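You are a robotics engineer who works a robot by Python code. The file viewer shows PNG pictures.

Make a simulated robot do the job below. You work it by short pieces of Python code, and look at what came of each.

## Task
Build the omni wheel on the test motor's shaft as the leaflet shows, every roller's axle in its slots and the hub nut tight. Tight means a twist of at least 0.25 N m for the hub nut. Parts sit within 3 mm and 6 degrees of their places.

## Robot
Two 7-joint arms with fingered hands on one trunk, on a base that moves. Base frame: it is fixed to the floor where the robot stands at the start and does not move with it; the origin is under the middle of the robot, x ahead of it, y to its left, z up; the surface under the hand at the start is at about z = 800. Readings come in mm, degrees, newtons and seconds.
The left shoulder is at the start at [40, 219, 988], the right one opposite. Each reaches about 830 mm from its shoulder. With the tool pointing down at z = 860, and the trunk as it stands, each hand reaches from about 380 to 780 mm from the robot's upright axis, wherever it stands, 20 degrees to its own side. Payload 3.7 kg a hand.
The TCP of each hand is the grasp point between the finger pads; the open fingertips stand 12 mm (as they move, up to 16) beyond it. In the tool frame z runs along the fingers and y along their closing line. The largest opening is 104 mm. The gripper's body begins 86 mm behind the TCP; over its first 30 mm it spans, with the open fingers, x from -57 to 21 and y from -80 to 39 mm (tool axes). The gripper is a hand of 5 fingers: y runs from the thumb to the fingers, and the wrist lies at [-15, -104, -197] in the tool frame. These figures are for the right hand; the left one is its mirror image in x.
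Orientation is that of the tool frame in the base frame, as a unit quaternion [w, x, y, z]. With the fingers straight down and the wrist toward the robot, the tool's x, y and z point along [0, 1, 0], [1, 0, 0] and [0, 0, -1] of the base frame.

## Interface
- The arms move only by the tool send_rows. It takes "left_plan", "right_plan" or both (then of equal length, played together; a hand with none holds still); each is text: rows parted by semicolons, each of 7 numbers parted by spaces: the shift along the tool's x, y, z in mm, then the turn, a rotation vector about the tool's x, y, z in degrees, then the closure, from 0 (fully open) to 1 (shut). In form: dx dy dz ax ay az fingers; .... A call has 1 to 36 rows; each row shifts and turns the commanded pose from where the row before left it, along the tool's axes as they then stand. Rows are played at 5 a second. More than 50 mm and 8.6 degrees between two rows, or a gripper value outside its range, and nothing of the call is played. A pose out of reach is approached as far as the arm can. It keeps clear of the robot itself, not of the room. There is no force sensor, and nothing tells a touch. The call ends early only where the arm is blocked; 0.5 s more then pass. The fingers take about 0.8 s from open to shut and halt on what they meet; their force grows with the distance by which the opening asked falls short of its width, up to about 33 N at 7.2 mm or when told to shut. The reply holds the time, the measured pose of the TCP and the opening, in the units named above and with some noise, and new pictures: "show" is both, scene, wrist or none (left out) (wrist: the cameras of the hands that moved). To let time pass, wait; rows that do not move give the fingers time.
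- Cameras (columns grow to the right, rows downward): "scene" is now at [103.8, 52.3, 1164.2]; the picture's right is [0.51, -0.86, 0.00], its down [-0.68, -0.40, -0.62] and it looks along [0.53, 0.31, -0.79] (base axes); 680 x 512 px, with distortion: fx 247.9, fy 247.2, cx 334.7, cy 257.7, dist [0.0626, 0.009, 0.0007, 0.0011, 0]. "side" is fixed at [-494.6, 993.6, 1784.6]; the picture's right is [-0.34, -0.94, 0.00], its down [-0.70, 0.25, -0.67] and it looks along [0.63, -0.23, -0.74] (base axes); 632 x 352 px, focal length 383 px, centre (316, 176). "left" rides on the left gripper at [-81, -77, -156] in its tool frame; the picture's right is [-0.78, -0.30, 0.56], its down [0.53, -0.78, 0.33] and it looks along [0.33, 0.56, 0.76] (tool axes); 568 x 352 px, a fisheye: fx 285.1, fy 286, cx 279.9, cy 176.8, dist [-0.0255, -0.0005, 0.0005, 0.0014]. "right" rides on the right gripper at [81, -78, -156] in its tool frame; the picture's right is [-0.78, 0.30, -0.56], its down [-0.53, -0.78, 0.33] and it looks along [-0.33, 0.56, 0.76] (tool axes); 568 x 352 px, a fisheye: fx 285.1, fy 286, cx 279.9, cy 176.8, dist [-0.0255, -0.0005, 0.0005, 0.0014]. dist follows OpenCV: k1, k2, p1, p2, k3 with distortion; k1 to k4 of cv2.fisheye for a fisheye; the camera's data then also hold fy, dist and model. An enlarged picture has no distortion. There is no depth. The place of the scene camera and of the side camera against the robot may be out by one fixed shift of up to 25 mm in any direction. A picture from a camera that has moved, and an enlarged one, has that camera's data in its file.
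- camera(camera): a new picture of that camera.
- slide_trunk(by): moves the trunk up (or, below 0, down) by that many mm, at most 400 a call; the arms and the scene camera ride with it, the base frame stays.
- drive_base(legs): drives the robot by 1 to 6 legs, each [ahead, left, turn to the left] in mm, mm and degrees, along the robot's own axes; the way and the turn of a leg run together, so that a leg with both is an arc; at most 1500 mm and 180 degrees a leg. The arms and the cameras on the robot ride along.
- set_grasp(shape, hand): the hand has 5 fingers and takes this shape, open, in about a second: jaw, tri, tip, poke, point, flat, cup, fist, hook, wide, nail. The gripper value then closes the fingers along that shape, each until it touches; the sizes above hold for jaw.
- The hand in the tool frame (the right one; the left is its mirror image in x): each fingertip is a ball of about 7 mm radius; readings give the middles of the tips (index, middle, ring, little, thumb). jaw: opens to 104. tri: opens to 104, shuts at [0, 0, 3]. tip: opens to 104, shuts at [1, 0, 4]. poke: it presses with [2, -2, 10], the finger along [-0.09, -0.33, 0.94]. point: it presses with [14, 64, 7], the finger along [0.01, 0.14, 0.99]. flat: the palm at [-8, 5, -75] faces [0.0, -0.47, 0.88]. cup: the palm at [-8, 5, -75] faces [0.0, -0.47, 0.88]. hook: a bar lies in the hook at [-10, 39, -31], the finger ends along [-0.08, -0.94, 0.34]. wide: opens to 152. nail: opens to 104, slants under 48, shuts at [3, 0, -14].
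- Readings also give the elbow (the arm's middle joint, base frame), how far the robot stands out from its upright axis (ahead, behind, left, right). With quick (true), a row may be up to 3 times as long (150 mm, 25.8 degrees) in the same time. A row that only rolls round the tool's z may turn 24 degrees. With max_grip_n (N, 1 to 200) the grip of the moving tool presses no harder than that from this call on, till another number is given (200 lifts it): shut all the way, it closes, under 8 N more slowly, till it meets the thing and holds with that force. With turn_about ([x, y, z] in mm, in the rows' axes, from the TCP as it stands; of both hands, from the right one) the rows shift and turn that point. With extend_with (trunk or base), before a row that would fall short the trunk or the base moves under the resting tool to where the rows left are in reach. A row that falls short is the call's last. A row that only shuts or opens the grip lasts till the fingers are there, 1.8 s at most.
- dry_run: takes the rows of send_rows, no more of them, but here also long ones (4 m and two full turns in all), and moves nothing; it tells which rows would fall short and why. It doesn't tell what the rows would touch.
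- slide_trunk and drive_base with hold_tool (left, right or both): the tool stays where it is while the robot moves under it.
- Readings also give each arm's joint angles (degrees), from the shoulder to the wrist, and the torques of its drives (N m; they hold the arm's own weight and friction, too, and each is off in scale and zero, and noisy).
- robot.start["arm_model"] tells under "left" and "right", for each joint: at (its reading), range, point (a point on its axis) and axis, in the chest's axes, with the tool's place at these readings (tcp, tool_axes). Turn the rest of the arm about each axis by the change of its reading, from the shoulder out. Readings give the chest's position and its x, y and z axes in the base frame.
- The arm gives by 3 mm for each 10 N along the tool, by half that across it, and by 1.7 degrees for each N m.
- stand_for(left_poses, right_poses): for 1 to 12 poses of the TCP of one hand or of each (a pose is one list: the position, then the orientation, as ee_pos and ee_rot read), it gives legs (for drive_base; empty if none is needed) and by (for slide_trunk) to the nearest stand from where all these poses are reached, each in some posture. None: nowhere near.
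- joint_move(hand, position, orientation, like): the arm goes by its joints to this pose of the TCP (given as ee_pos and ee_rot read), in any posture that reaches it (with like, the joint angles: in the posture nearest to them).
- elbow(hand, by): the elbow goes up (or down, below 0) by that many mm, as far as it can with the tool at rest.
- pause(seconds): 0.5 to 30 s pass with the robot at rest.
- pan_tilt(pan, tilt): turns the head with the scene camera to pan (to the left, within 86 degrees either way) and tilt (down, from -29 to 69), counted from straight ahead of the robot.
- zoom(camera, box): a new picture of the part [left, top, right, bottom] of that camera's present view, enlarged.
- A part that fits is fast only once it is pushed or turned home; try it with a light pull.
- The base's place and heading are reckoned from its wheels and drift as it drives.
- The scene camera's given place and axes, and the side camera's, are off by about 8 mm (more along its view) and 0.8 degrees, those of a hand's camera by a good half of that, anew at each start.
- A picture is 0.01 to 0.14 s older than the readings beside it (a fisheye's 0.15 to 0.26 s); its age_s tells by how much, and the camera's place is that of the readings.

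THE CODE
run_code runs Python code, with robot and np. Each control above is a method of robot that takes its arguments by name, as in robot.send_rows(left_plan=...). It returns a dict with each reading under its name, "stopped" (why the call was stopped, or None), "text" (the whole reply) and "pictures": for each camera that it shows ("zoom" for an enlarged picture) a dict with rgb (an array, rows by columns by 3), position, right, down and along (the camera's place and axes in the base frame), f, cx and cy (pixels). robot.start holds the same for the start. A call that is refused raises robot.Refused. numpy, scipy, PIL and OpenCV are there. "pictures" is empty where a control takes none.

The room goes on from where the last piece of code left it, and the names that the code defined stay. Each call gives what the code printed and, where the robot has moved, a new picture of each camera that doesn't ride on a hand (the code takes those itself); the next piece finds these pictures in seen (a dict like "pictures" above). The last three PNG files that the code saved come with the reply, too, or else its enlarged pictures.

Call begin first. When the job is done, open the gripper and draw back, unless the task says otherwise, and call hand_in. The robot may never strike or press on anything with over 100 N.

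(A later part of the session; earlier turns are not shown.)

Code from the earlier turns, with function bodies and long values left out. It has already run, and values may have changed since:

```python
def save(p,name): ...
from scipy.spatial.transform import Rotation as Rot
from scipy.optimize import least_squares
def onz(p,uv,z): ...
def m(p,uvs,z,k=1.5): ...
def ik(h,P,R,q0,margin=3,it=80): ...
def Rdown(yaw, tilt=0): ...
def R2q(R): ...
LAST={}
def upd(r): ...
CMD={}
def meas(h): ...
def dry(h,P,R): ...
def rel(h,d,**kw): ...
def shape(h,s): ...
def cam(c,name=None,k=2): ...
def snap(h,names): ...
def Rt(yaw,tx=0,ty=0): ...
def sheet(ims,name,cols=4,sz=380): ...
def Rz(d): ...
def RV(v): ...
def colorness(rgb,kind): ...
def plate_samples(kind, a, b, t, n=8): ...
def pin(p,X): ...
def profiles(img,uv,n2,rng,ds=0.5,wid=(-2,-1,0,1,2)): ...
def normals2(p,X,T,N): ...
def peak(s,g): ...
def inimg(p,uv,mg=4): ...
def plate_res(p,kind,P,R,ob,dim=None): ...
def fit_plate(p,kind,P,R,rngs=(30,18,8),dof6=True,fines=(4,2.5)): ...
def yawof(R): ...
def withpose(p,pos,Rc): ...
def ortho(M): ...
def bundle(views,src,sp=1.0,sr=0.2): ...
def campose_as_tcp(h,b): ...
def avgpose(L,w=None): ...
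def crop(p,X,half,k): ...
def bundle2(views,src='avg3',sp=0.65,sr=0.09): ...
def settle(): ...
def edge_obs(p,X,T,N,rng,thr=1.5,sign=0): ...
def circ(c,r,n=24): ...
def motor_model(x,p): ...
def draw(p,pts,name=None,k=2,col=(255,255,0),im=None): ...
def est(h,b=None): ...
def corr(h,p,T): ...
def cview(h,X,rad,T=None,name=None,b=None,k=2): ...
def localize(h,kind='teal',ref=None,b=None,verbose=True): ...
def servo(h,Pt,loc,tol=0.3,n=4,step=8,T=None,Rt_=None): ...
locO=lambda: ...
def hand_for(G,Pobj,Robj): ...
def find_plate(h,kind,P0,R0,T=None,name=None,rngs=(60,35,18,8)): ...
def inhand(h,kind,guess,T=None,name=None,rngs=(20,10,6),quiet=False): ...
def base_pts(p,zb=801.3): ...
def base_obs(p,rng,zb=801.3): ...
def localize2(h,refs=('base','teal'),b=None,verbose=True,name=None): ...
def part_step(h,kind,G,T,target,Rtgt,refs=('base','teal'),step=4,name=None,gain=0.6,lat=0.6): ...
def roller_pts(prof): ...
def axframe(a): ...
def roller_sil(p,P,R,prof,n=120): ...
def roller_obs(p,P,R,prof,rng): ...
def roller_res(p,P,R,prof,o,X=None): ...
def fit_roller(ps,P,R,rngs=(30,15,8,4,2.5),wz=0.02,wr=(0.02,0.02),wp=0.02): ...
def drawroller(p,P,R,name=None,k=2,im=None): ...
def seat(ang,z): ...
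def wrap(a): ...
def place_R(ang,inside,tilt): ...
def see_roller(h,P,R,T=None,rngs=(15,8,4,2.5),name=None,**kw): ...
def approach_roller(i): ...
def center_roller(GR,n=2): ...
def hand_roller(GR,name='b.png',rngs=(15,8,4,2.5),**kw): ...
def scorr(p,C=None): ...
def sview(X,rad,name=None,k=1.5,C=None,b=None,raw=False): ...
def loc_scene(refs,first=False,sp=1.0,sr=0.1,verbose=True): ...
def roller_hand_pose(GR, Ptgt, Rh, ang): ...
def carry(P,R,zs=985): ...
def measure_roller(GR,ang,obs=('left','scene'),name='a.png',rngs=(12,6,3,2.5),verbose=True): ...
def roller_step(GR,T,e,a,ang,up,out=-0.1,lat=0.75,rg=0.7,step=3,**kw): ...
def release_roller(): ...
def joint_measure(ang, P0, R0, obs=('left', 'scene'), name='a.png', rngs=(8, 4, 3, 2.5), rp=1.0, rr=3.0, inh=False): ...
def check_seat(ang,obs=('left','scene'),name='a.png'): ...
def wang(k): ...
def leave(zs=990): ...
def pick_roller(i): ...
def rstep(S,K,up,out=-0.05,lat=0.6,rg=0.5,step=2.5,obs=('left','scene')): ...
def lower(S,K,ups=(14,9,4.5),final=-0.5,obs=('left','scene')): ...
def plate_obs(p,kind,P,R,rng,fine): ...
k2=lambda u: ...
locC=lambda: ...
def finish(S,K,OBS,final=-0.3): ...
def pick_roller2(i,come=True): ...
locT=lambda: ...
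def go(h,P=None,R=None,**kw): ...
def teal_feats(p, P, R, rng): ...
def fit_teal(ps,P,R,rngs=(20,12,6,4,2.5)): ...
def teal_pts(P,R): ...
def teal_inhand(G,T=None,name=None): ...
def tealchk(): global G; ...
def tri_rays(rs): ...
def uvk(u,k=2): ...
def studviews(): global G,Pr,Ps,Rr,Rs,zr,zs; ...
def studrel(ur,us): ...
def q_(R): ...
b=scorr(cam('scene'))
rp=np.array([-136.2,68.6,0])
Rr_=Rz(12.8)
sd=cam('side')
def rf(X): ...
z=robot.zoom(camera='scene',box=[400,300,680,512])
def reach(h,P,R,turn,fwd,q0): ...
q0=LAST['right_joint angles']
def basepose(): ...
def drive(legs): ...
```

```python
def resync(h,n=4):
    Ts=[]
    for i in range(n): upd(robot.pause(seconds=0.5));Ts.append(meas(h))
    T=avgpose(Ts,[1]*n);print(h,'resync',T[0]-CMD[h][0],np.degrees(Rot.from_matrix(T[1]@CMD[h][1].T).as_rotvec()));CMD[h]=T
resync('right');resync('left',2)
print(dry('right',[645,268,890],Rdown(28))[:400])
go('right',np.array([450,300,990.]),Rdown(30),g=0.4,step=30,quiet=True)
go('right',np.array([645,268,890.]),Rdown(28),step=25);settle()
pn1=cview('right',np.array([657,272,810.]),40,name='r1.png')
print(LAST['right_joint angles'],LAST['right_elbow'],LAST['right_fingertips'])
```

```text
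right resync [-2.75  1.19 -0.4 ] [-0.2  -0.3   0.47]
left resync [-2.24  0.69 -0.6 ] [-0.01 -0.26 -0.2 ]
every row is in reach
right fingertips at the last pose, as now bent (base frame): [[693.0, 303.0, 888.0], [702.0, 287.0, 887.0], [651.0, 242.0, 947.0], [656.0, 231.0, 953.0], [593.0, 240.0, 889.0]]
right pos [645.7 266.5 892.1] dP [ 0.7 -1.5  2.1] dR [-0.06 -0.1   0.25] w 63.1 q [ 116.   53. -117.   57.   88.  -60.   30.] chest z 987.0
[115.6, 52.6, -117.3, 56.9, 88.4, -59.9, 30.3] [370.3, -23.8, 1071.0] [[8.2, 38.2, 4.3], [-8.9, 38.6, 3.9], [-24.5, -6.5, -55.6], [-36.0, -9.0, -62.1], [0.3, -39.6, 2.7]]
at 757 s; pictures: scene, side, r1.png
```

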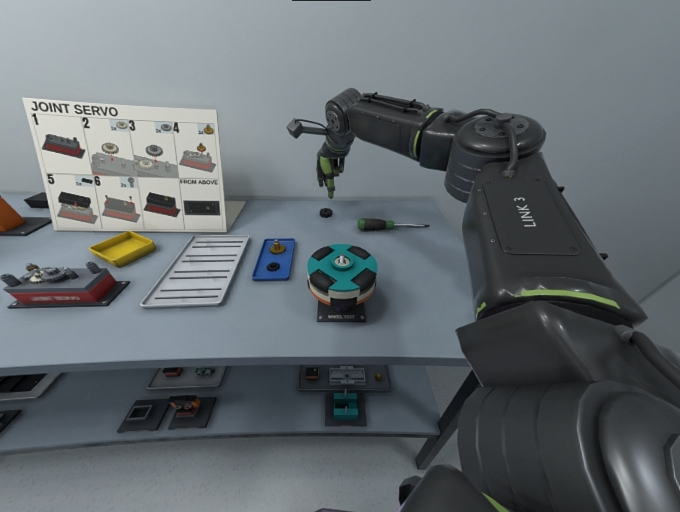

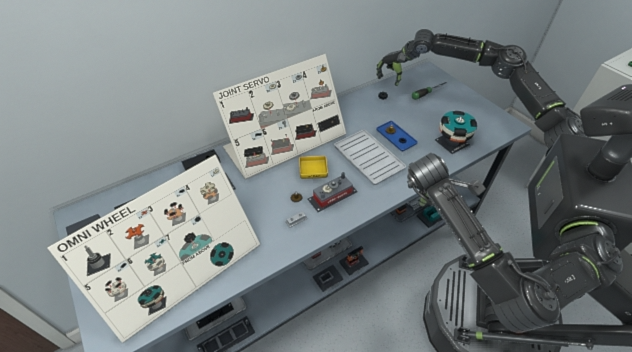

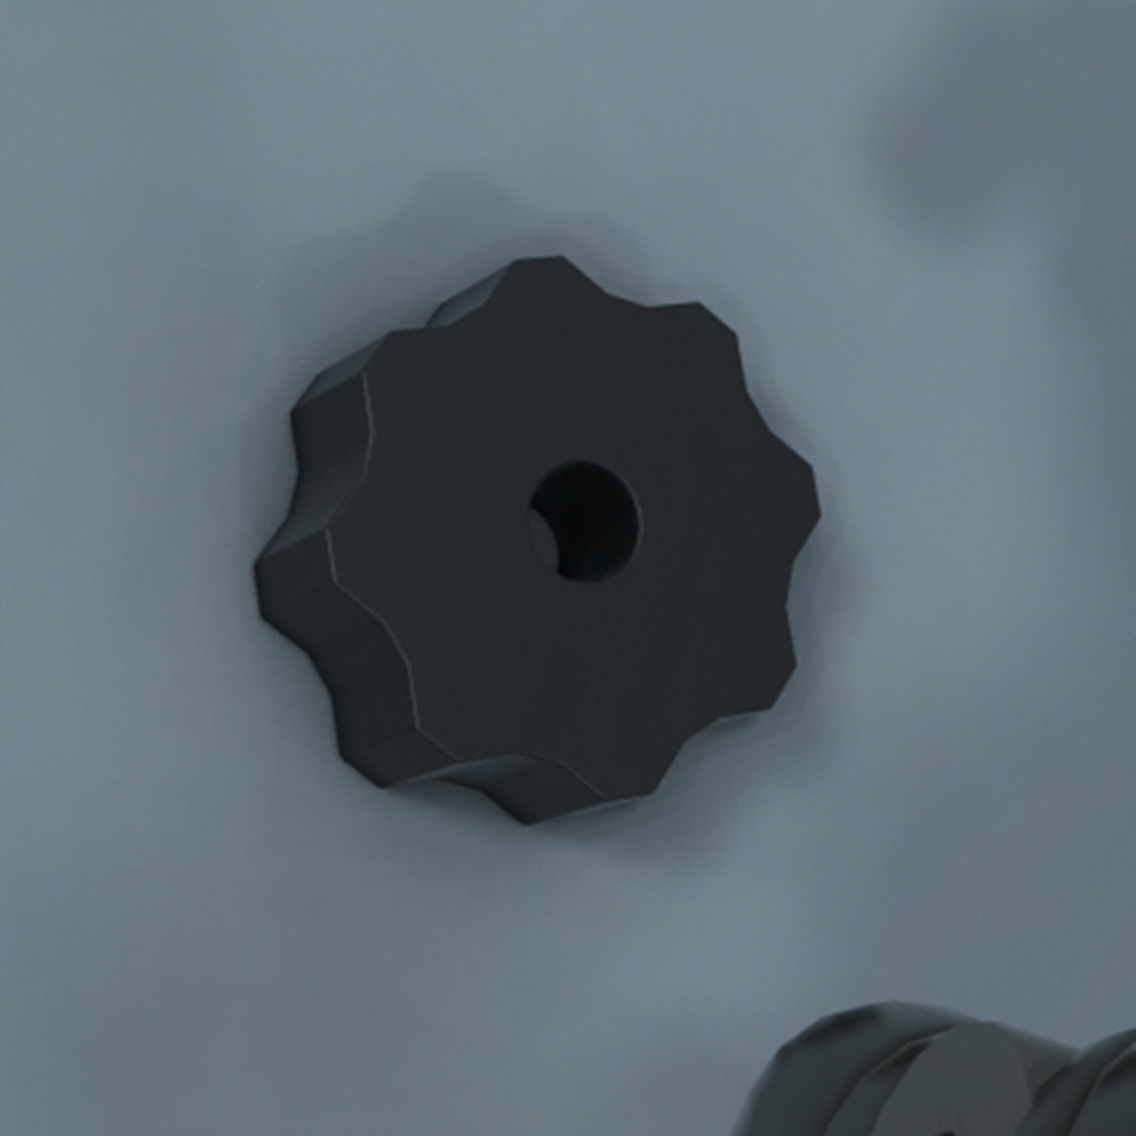

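```python
top=[(516,261),(562,256),(605,293),(648,307),(698,302),(736,334),(746,391),(770,431),(812,466),(820,516),(794,561),(786,608),(796,663),(772,708),(719,718),(684,742),(654,793),(607,798),(559,762),(515,754),(459,762),(418,728),(409,667),(384,623),(335,582),(327,529),(362,480),(372,433),(365,375),(391,332),(445,326),(485,304)]
X=m(pn1,top,814.3,2);c=X.mean(0);d=X-c
print(c,np.hypot(d[:,0],d[:,1]).round(2),np.degrees(np.arctan2(d[:,1],d[:,0])).round(1))
hole=m(pn1,[(583,460),(642,522),(587,583),(528,520)],814.3,2);print(hole.mean(0),np.linalg.norm(hole-hole.mean(0),axis=1))
bot=[(255,566),(262,617),(341,755),(382,787),(527,825),(292,411)];idx=[25,24,21,20,17,28]
for z in (799,800.3,801.5): print(z,(m(pn1,bot,z,2)-X[idx])[:,:2].mean(0))
```

```text
[654.66 274.07 814.3 ] [19.78 19.85 17.37 17.38 19.79 19.8  17.3  17.4  19.84 19.74 17.43 17.42 19.71 19.87 17.41 17.37 19.88 19.61 17.23 17.5  19.79 19.7  17.31 17.28 19.73 19.75
 17.28 17.34 19.55 19.85 17.51 17.42] [  69.1   58.1   47.2   35.2   24.2   12.9    1.6  -10.1  -21.1  -32.2  -43.2  -55.2  -65.7  -77.2  -88.8 -100.  -111.1 -121.9 -133.7 -144.9 -156.1 -167.1
 -177.9  170.4  158.6  147.8  136.6  125.1  114.1  103.    92.1   80.1]
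[654.78 274.08 814.3 ] [4.47 4.59 4.48 4.54]
799 [ 0.73 -0.19]
800.3 [ 0.17 -0.05]
801.5 [-0.34  0.08]
at 757 s; pictures: none, as the robot has not moved
```

```python
NUT=dict(R=19.9,r=17.47,h=13.8,rh=4.52)
def nut_poly(N=None):
    N=N or NUT;a=np.radians(np.arange(32)*11.25-5.625);r=np.tile([N['R'],N['R'],N['r'],N['r']],8)
    return np.c_[r*np.cos(a),r*np.sin(a),np.zeros(32)]
def nut_samples(N=None):
    V=nut_poly(N);W=np.roll(V,-1,0);T=(W-V)/np.linalg.norm(W-V,axis=1)[:,None];Nn=np.c_[T[:,1],-T[:,0],np.zeros(32)]
    X=np.concatenate([V*(1-t)+W*t for t in (0.3,0.7)]);return X,np.tile(T,(2,1)),np.tile(Nn,(2,1))
def nut_feats(p,P,R,rng,bottom=True,hole=True):
    X,T,N=nut_samples();Xw=X@R.T+P;Nw=N@R.T;v=p['position']-Xw;v/=np.linalg.norm(v,axis=1)[:,None];fr=(v*Nw).sum(1)
    rad=X/np.linalg.norm(X,axis=1)[:,None]@R.T;frr=(v*rad).sum(1)
    out=[]
    e,n2,ok=edge_obs(p,Xw,T@R.T,Nw,rng,1.5,1);ok&=(fr<-0.03)&(frr<0);i=np.where(ok)[0];out.append((i,np.zeros(len(i)),e[ok],n2[ok]))
    if bottom:
        Xb=Xw-NUT['h']*R[:,2];e,n2,ok=edge_obs(p,Xb,T@R.T,Nw,rng,1.5,1);ok&=(fr>0.05)&(frr>0.1);i=np.where(ok)[0];out.append((i,np.ones(len(i)),e[ok],n2[ok]))
    return [np.concatenate(z) for z in zip(*out)]
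def nut_X(o,N=None):
    N=N or NUT;X=nut_samples(N)[0][o[0].astype(int)].copy();X[:,2]-=N['h']*o[1];return X
def fit_nut(ps,P,R,rngs=(25,12,6,4,3),w=(.02,.02,.05,.05,.05,.02),bottom=True):
    P=np.array(P,float)
    for rng in rngs:
        O=[nut_feats(p,P,R,rng,bottom) for p in ps];Xs=[nut_X(o) for o in O]
        f=lambda x:np.concatenate([((pin(p,X@(RV(x[3:])@R).T+P+x[:3])-o[2])*o[3]).sum(1) for p,o,X in zip(ps,O,Xs)]+[x*np.array(w)*(1+rng/4)])
        s=least_squares(f,np.zeros(6),loss='cauchy',f_scale=max(0.4,rng/8));P=P+s.x[:3];R=RV(s.x[3:])@R
    return P,R,int((np.abs(s.fun[:-6])<0.8).sum()),len(s.fun)-6
def nut_pts(P,R):
    V=nut_poly();return np.r_[V,V-[0,0,NUT['h']],circ(np.zeros(3),NUT['rh'],12)[0]]@R.T+P
P,R,n,nt=fit_nut([pn1],c,Rz(18.5),rngs=(8,5,3));print(P,yawof(R),np.degrees(R[:2,2]),n,nt)
draw(pn1,nut_pts(P,R),'r0.png')
go('right',np.array([654.5,274,845.]),Rdown(18.5),step=15);settle()
pn2=cview('right',P,36)
P2,R2,n,nt=fit_nut([pn2],P,R);print(P2,yawof(R2),np.degrees(R2[:2,2]),n,nt)
draw(pn2,nut_pts(P2,R2),'r1.png')
print(LAST['right_fingertips'])
```

```text
[655.01 274.06 813.62] 18.269505455035404 [0.16 0.17] 52 54
right pos [654.  273.9 846.6] dP [-0.5 -0.1  1.6] dR [ 0.03 -0.16 -0.11] w 63.1 q [ 112.   49. -121.   55.   85.  -57.   44.] chest z 987.3
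[655.01 273.7  813.05] 18.317503352254093 [0.04 0.11] 54 56
[[8.2, 38.2, 4.3], [-8.9, 38.6, 3.9], [-24.5, -6.5, -55.6], [-36.0, -9.0, -62.1], [0.3, -39.6, 2.7]]
at 759 s; pictures: scene, side, r0.png, r1.png
```

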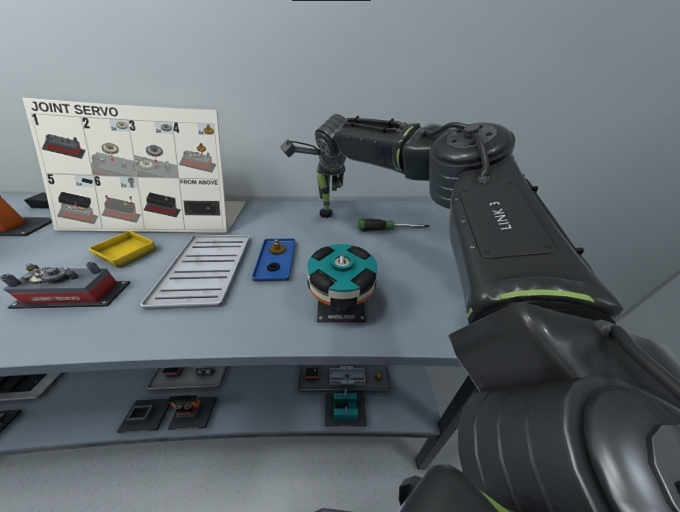

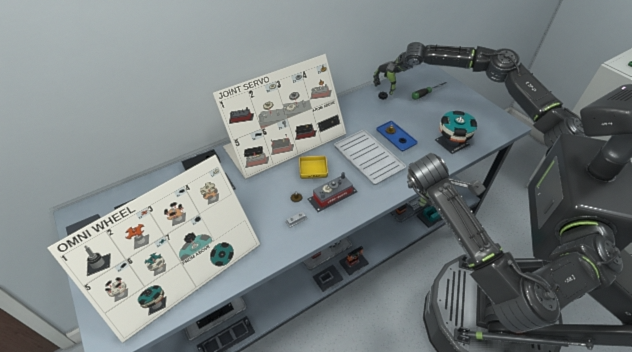

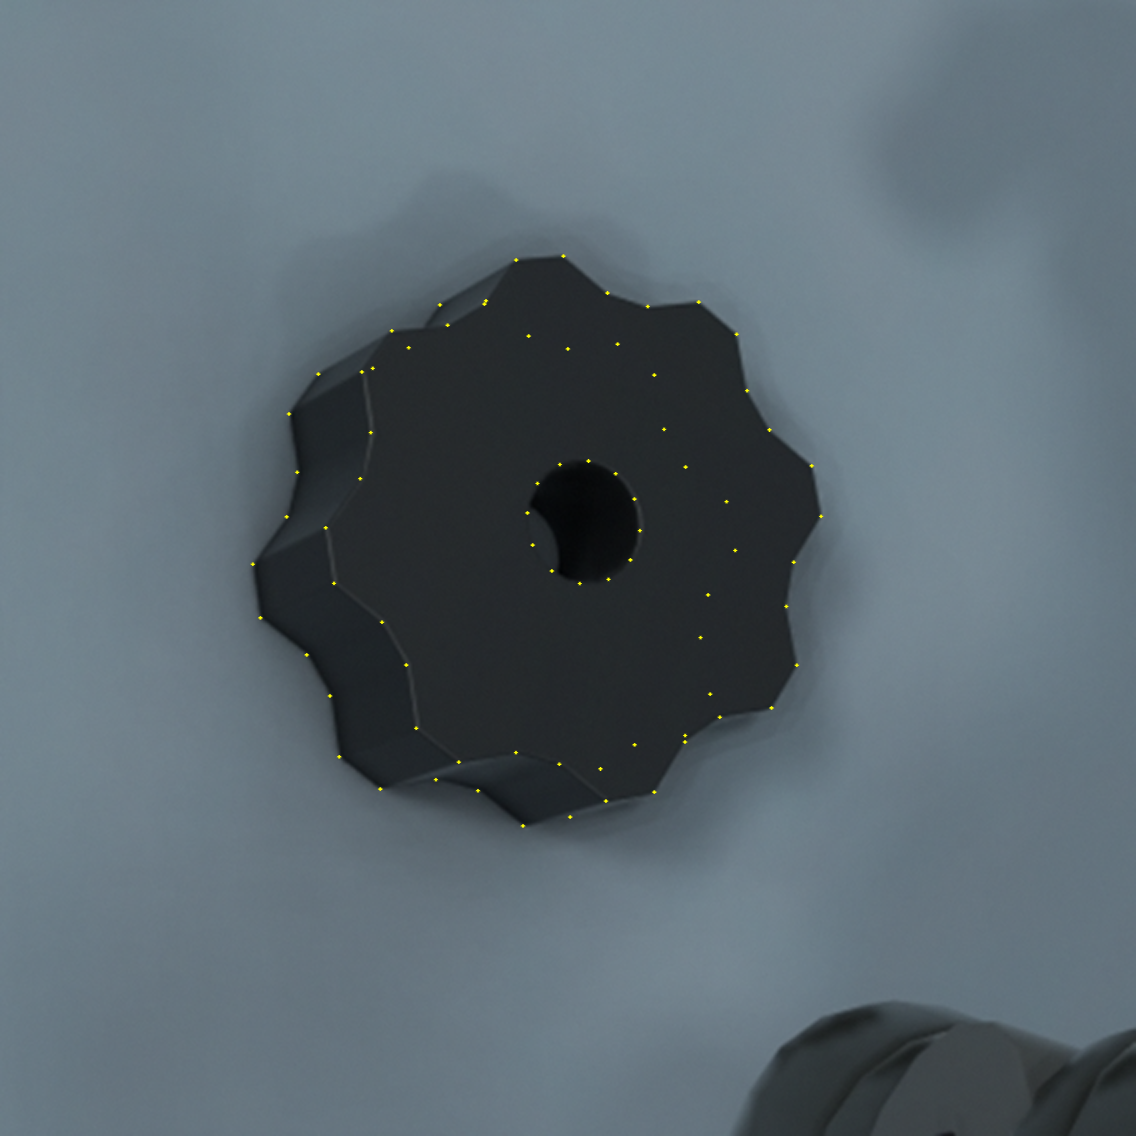

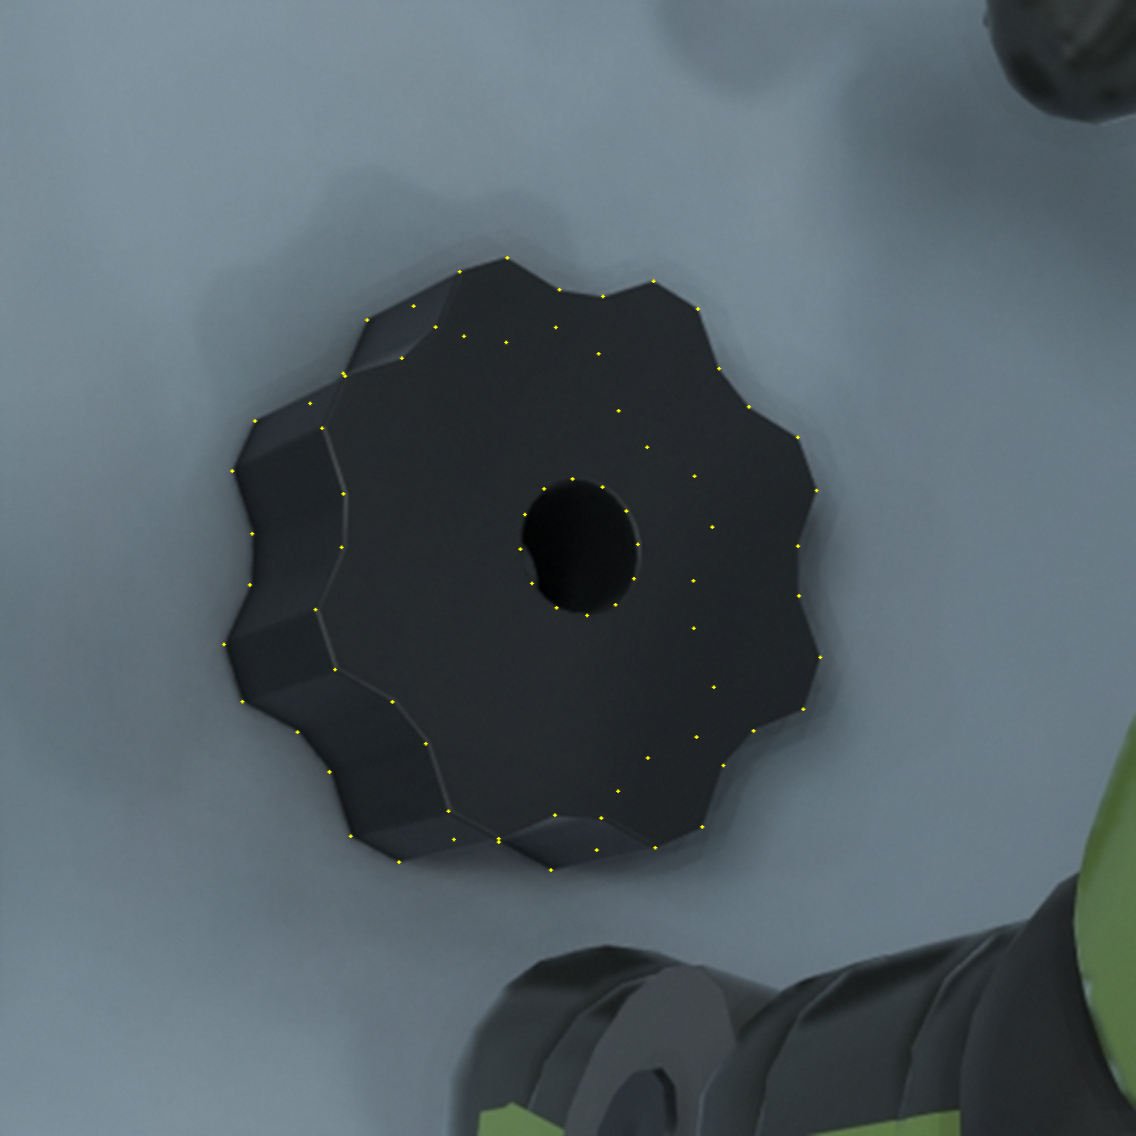

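```python
def nut_in_hand(Pn,Rn,name='r1.png',rngs=(25,12,6,4,3),bottom=True,rad=36):
    b=cam('right');T=est('right',b);p=cview('right',Pn,rad,T,b=b);P,R,n,nt=fit_nut([p],Pn,Rn,rngs,bottom=bottom)
    if name: draw(p,nut_pts(P,R),name)
    g=T[1].T@(P-T[0]);print('nut',P,'yaw',round(yawof(R),2),'tilt',np.degrees(R[:2,2]),n,nt,'in tool',g,'w',LAST['right_width'])
    return P,R,T
go('right',np.array([655,273.8,820.]),Rdown(18.3),g=0.47,step=6);settle()
P,R,T=nut_in_hand(P2,R2)
print(LAST['right_fingertips'])
```

```text
right pos [655.8 272.5 820.7] dP [ 0.8 -1.3  0.7] dR [ 0.19 -0.13  0.09] w 55.8 q [ 108.   50. -121.   55.   84.  -55.   46.] chest z 987.3
nut [654.5  273.33 813.63] yaw 18.27 tilt [0.09 0.08] 53 55 in tool [ 0.78 -1.17  6.79] w 55.8
[[8.9, 35.0, 3.9], [-8.8, 33.8, 4.3], [-24.5, -6.5, -55.6], [-36.7, -7.8, -61.6], [0.4, -35.6, 3.1]]
at 761 s; pictures: scene, side, r1.png
```

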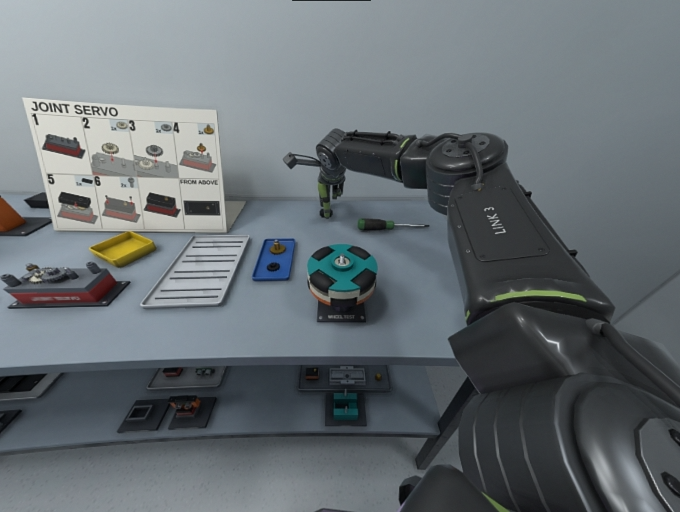

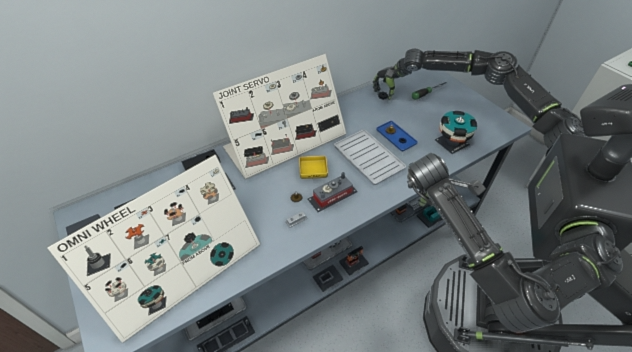

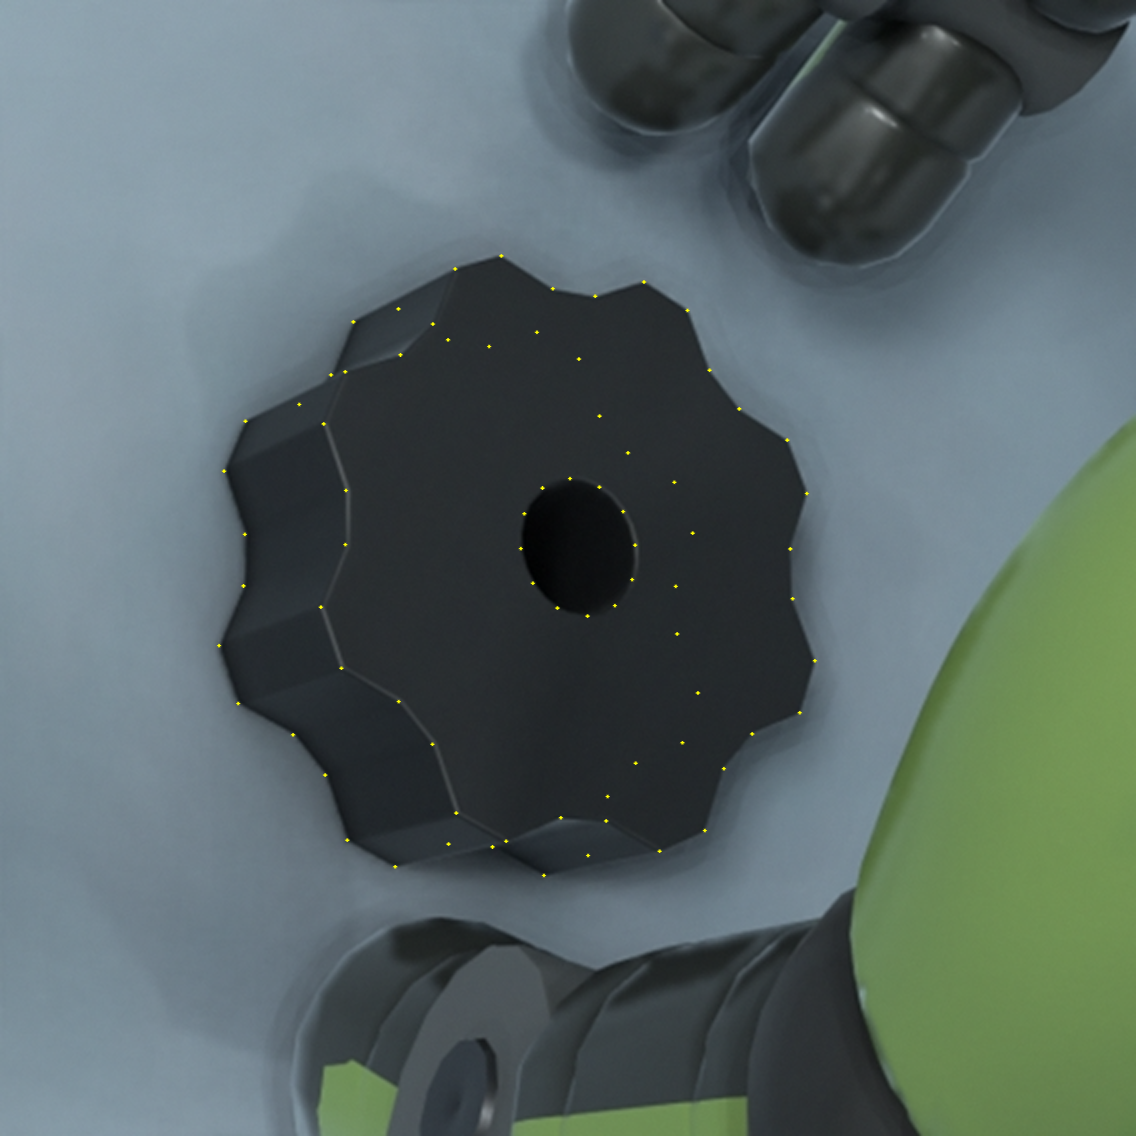

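```python
Rh=CMD['right'][1]
go('right',CMD['right'][0]+Rh@np.array([0.55,-1.9,7.0]),step=2.5,quiet=True);settle()
P,R,T=nut_in_hand(P,R,name='r0.png')
go('right',g=1.0,hold=6,max_grip_n=5,quiet=True);settle()
P,R,T=nut_in_hand(P,R,rngs=(12,6,4,3))
print(LAST['right_fingertips'])
```

```text
nut [655.38 273.05 813.3 ] yaw 18.23 tilt [0.03 0.04] 53 56 in tool [-0.98  0.77  1.11] w 55.4
nut [653.77 272.79 813.64] yaw 17.05 tilt [ 0.04 -0.59] 35 39 in tool [-0.69 -0.83  0.77] w 31.7
[[7.5, 21.5, 4.0], [-9.4, 22.8, 4.1], [-25.2, -4.7, -64.3], [-36.6, -5.5, -68.9], [-0.3, -24.8, 3.1]]
at 766 s; pictures: scene, side, r0.png, r1.png
```

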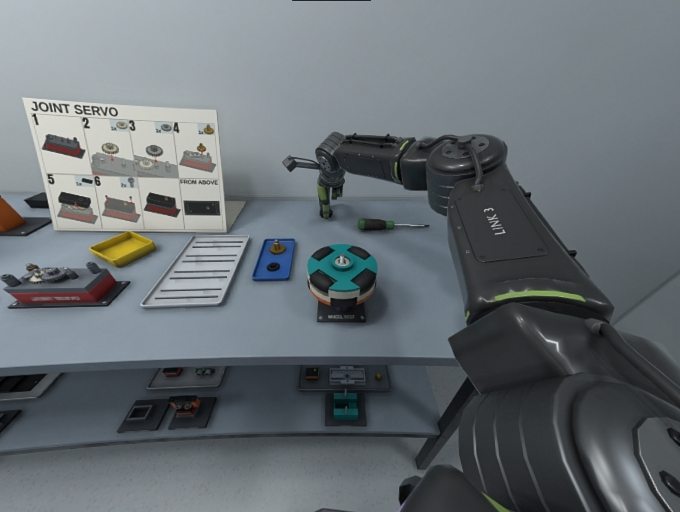

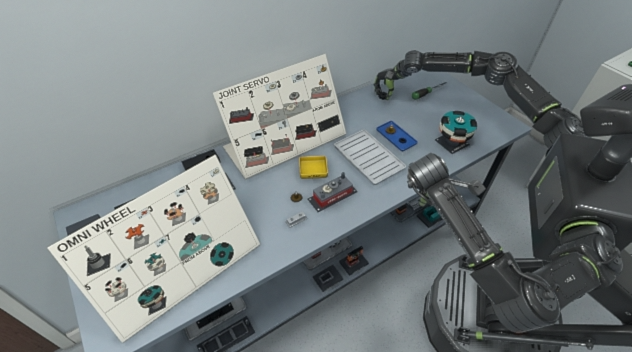

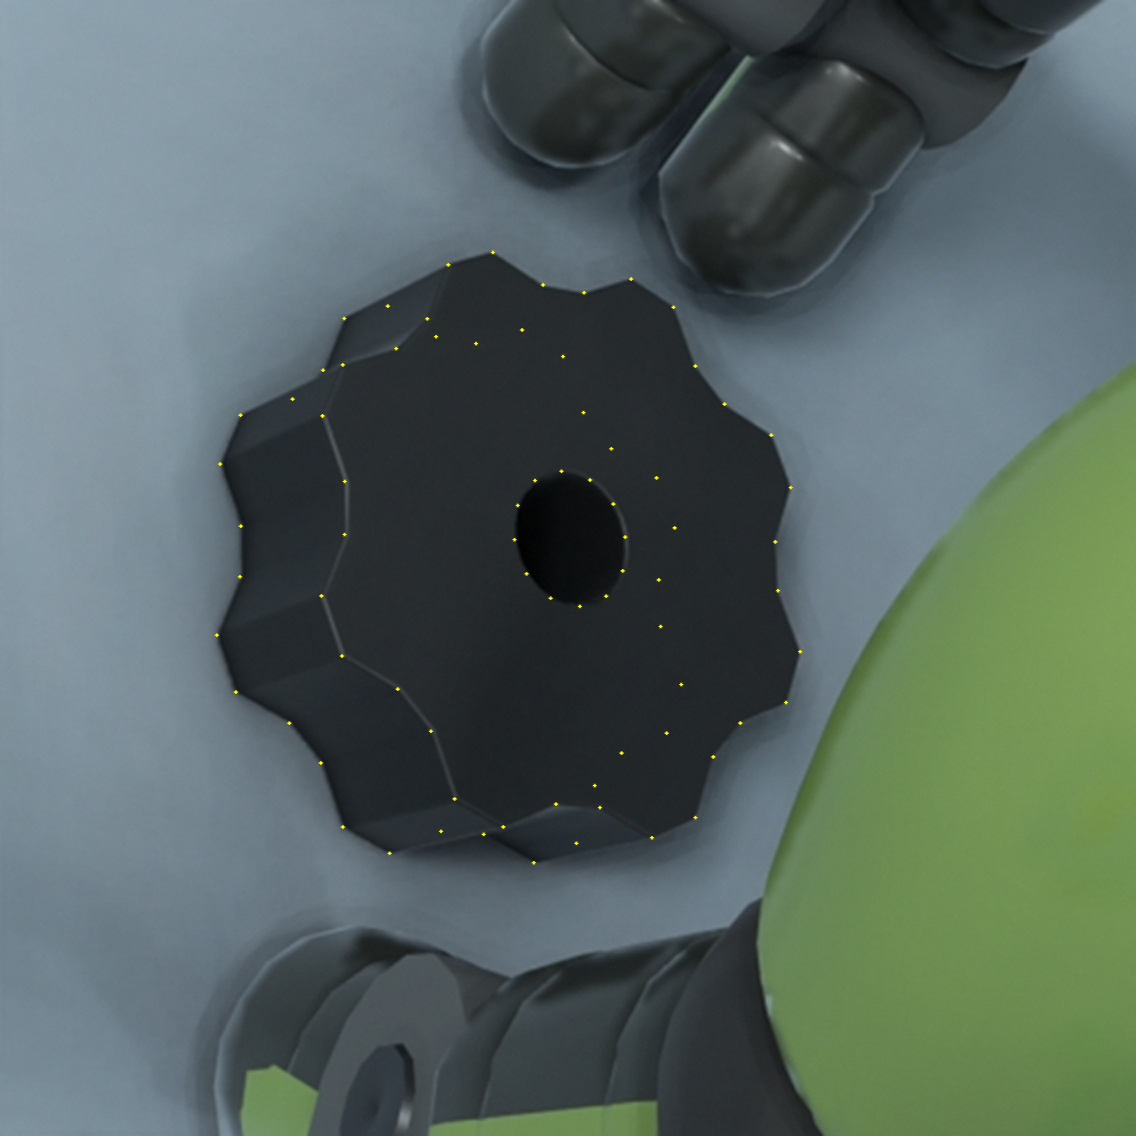

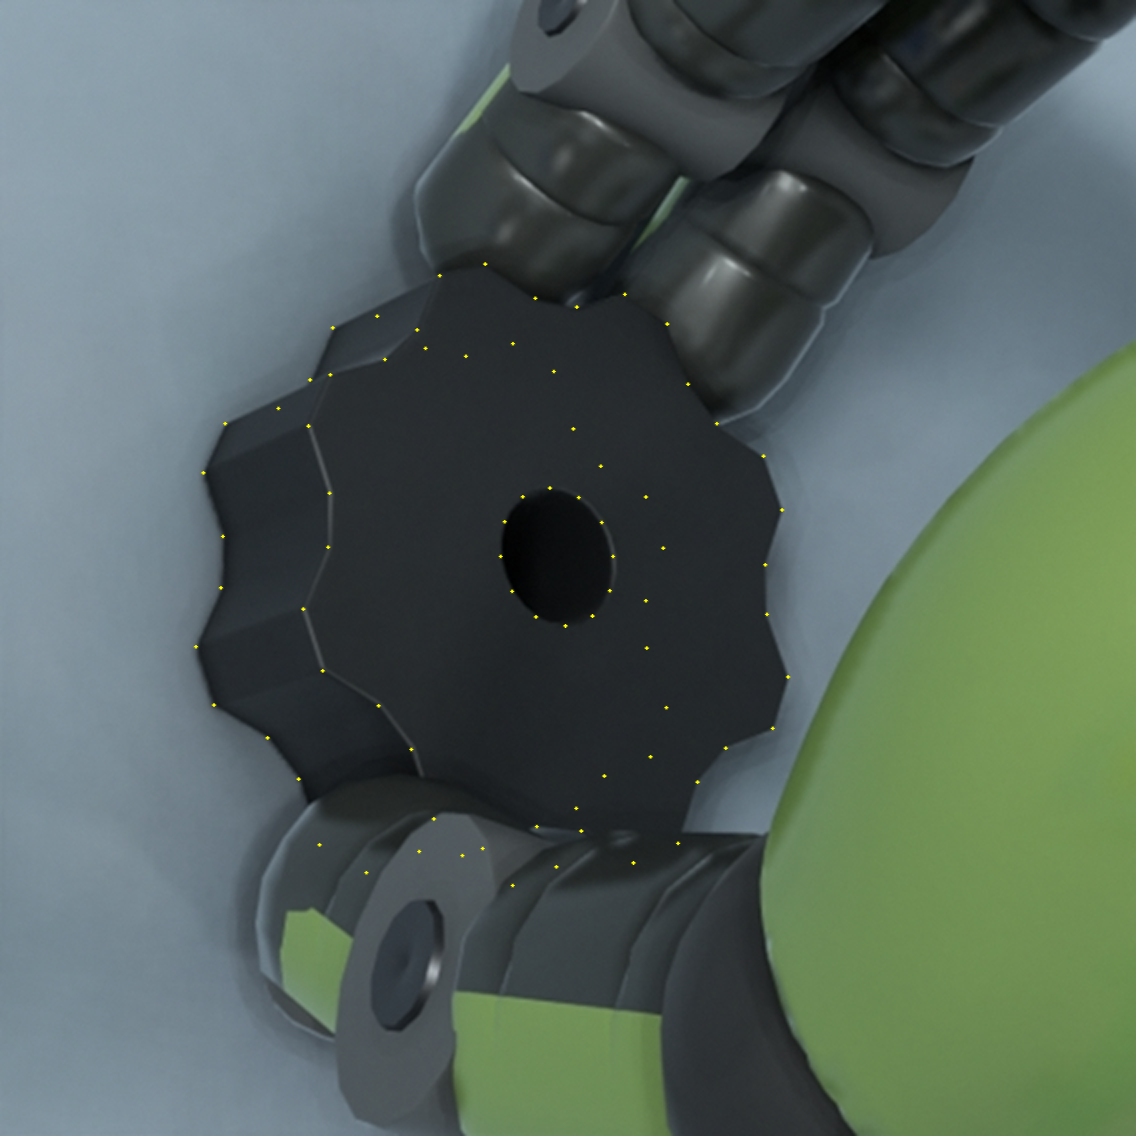

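```python
go('right',g=0.58,hold=3,quiet=True)
go('right',CMD['right'][0]+Rh@np.array([-0.3,-0.5,1.7]),step=1,quiet=True);settle()
go('right',g=1.0,hold=5,max_grip_n=6,quiet=True);settle()
P,R,T=nut_in_hand(P,R,rngs=(12,6,4,3),name='r0.png');print(LAST['right_fingertips'])
go('right',CMD['right'][0]+np.array([0,0,16]),step=4,quiet=True);settle()
P,R,T=nut_in_hand(P+[0,0,16],R,rngs=(25,12,6,4,3));print(LAST['right_fingertips'])
GN=(T[1].T@(P-T[0]),T[1].T@R)
```

```text
nut [654.35 272.59 813.06] yaw 16.68 tilt [-0.21 -0.67] 34 39 in tool [-0.27  0.39 -0.43] w 31.3
[[8.2, 23.2, 4.2], [-8.9, 23.3, 4.5], [-25.5, -5.9, -65.2], [-36.6, -6.1, -69.8], [1.6, -24.6, 2.9]]
nut [654.44 272.42 828.75] yaw 18.01 tilt [ 0.13 -0.57] 37 41 in tool [-0.83  0.5  -0.18] w 31.4
[[8.5, 21.9, 3.4], [-8.9, 23.3, 4.5], [-24.5, -4.3, -64.8], [-36.6, -6.1, -69.8], [-0.2, -24.1, 2.6]]
at 773 s; pictures: scene, side, r0.png, r1.png
```

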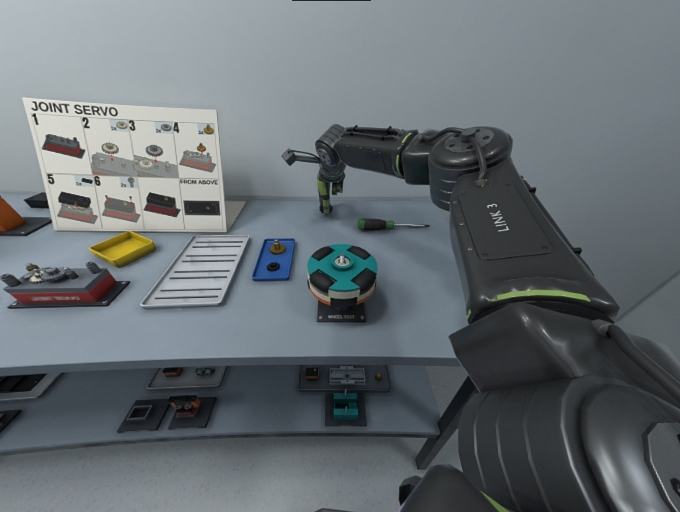

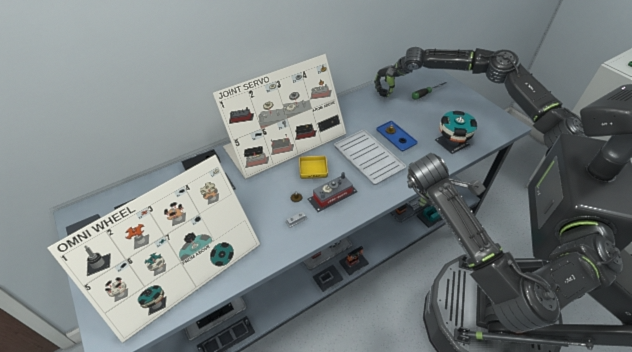

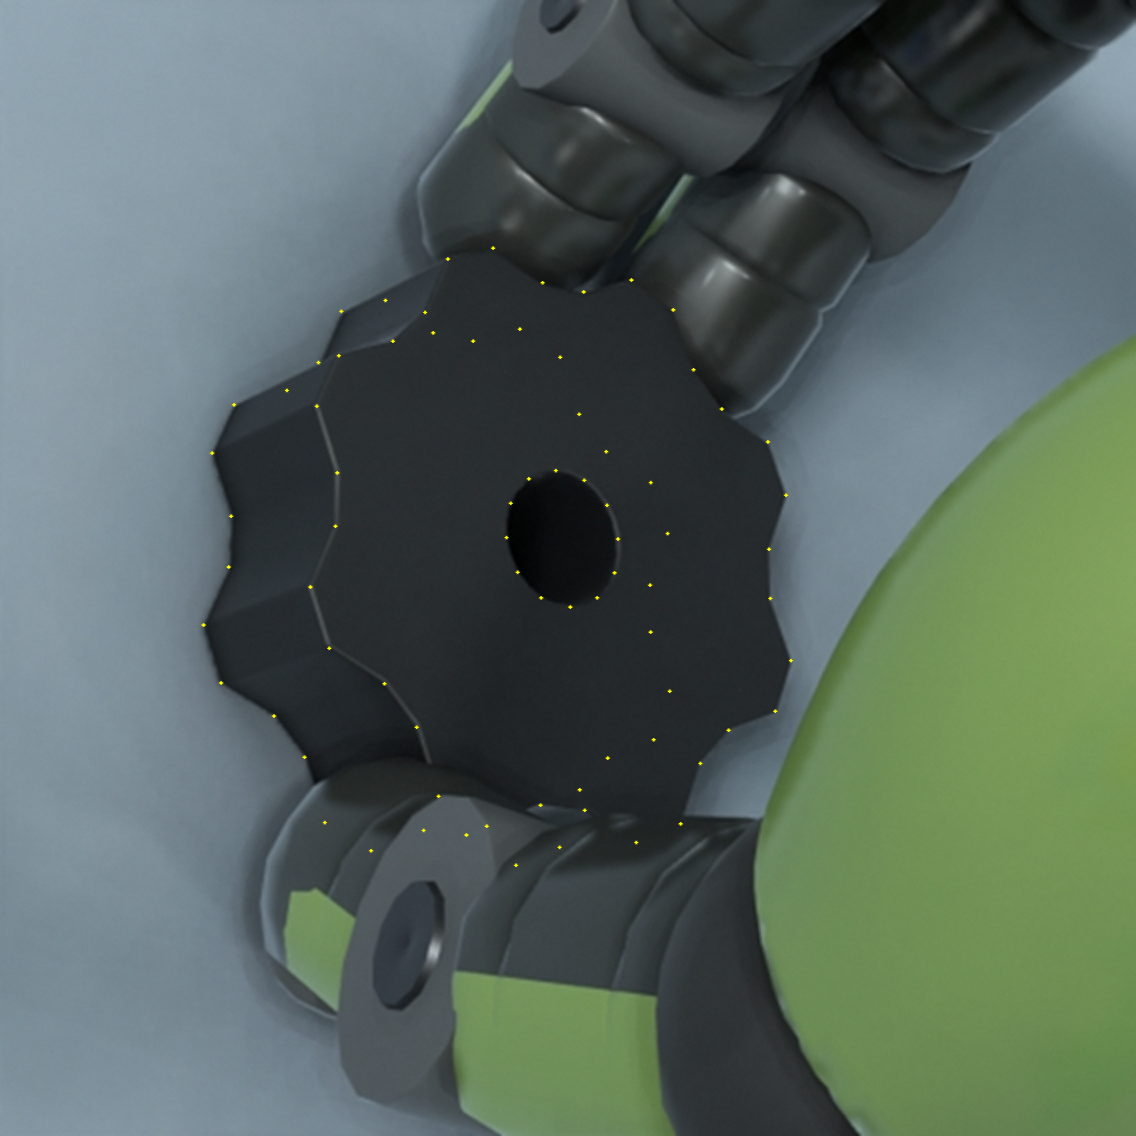

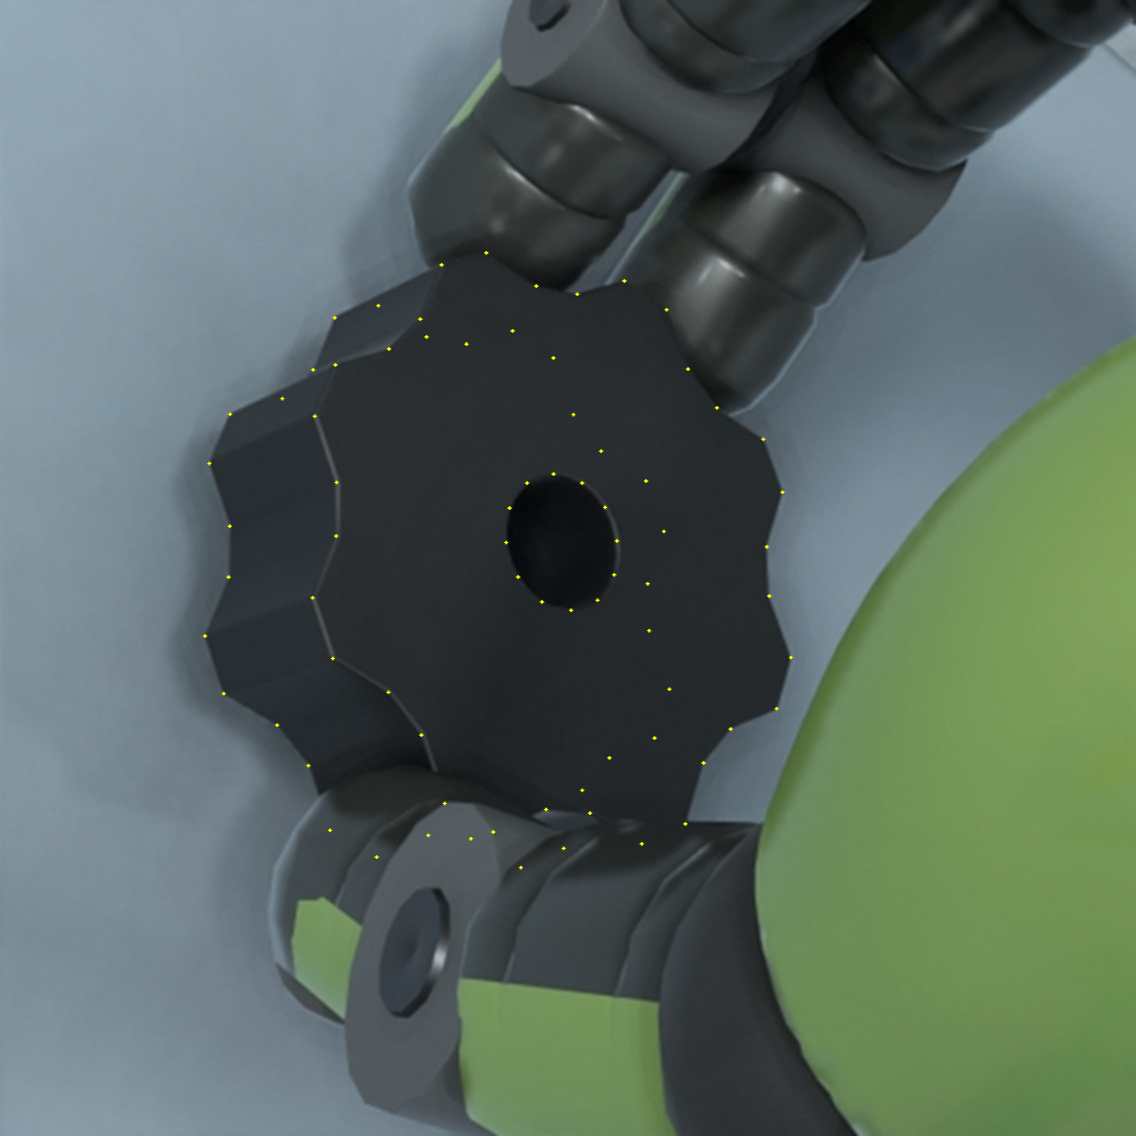

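```python
go('right',CMD['right'][0]+np.array([-10,-3,45]),step=10,quiet=True)
go('right',np.array([470,175,880.]),Rdown(40),step=16,astep=3);settle()
T=est('right');P,R,T=nut_in_hand(T[0]+T[1]@GN[0],T[1]@GN[1],name='r0.png')
p0,r0=basepose();r=upd(robot.drive_base(legs=[[0,0,-40]],hold_tool='right'));settle();p1,r1=basepose();print(r['stopped'],LAST['robot x, y, heading'])
CMD['left']=(p1+r1@r0.T@(CMD['left'][0]-p0),r1@r0.T@CMD['left'][1])
resync('right',3);resync('left',2)
upd(robot.pan_tilt(pan=0,tilt=42));settle()
T=est('right');P,R,T=nut_in_hand(T[0]+T[1]@GN[0],T[1]@GN[1]);print(LAST['right_joint angles'])
```

```text
right pos [471.8 174.6 882. ] dP [ 1.8 -0.4  2. ] dR [-0.15 -0.06  0.05] w 31.6 q [ 131.   84. -115.  113.   75.  -75.   42.] chest z 985.9
nut [472.02 174.47 881.76] yaw 37.83 tilt [ 0.43 -0.38] 35 39 in tool [-0.24  0.49 -0.3 ] w 31.5
None [-135.9, 69.8, 13.5]
right resync [0.67 4.6  1.7 ] [-0.04 -0.36  0.35]
left resync [ 1.99 -4.72  1.5 ] [ 0.06  0.07 -0.06]
nut [472.24 179.39 882.17] yaw 40.33 tilt [ 1.33 -0.78] 37 40 in tool [-1.17  0.87 -0.13] w 31.6
[110.9, 20.1, -107.1, 74.7, 93.3, -53.1, 30.5]
at 789 s; pictures: scene, side, r0.png, r1.png
```

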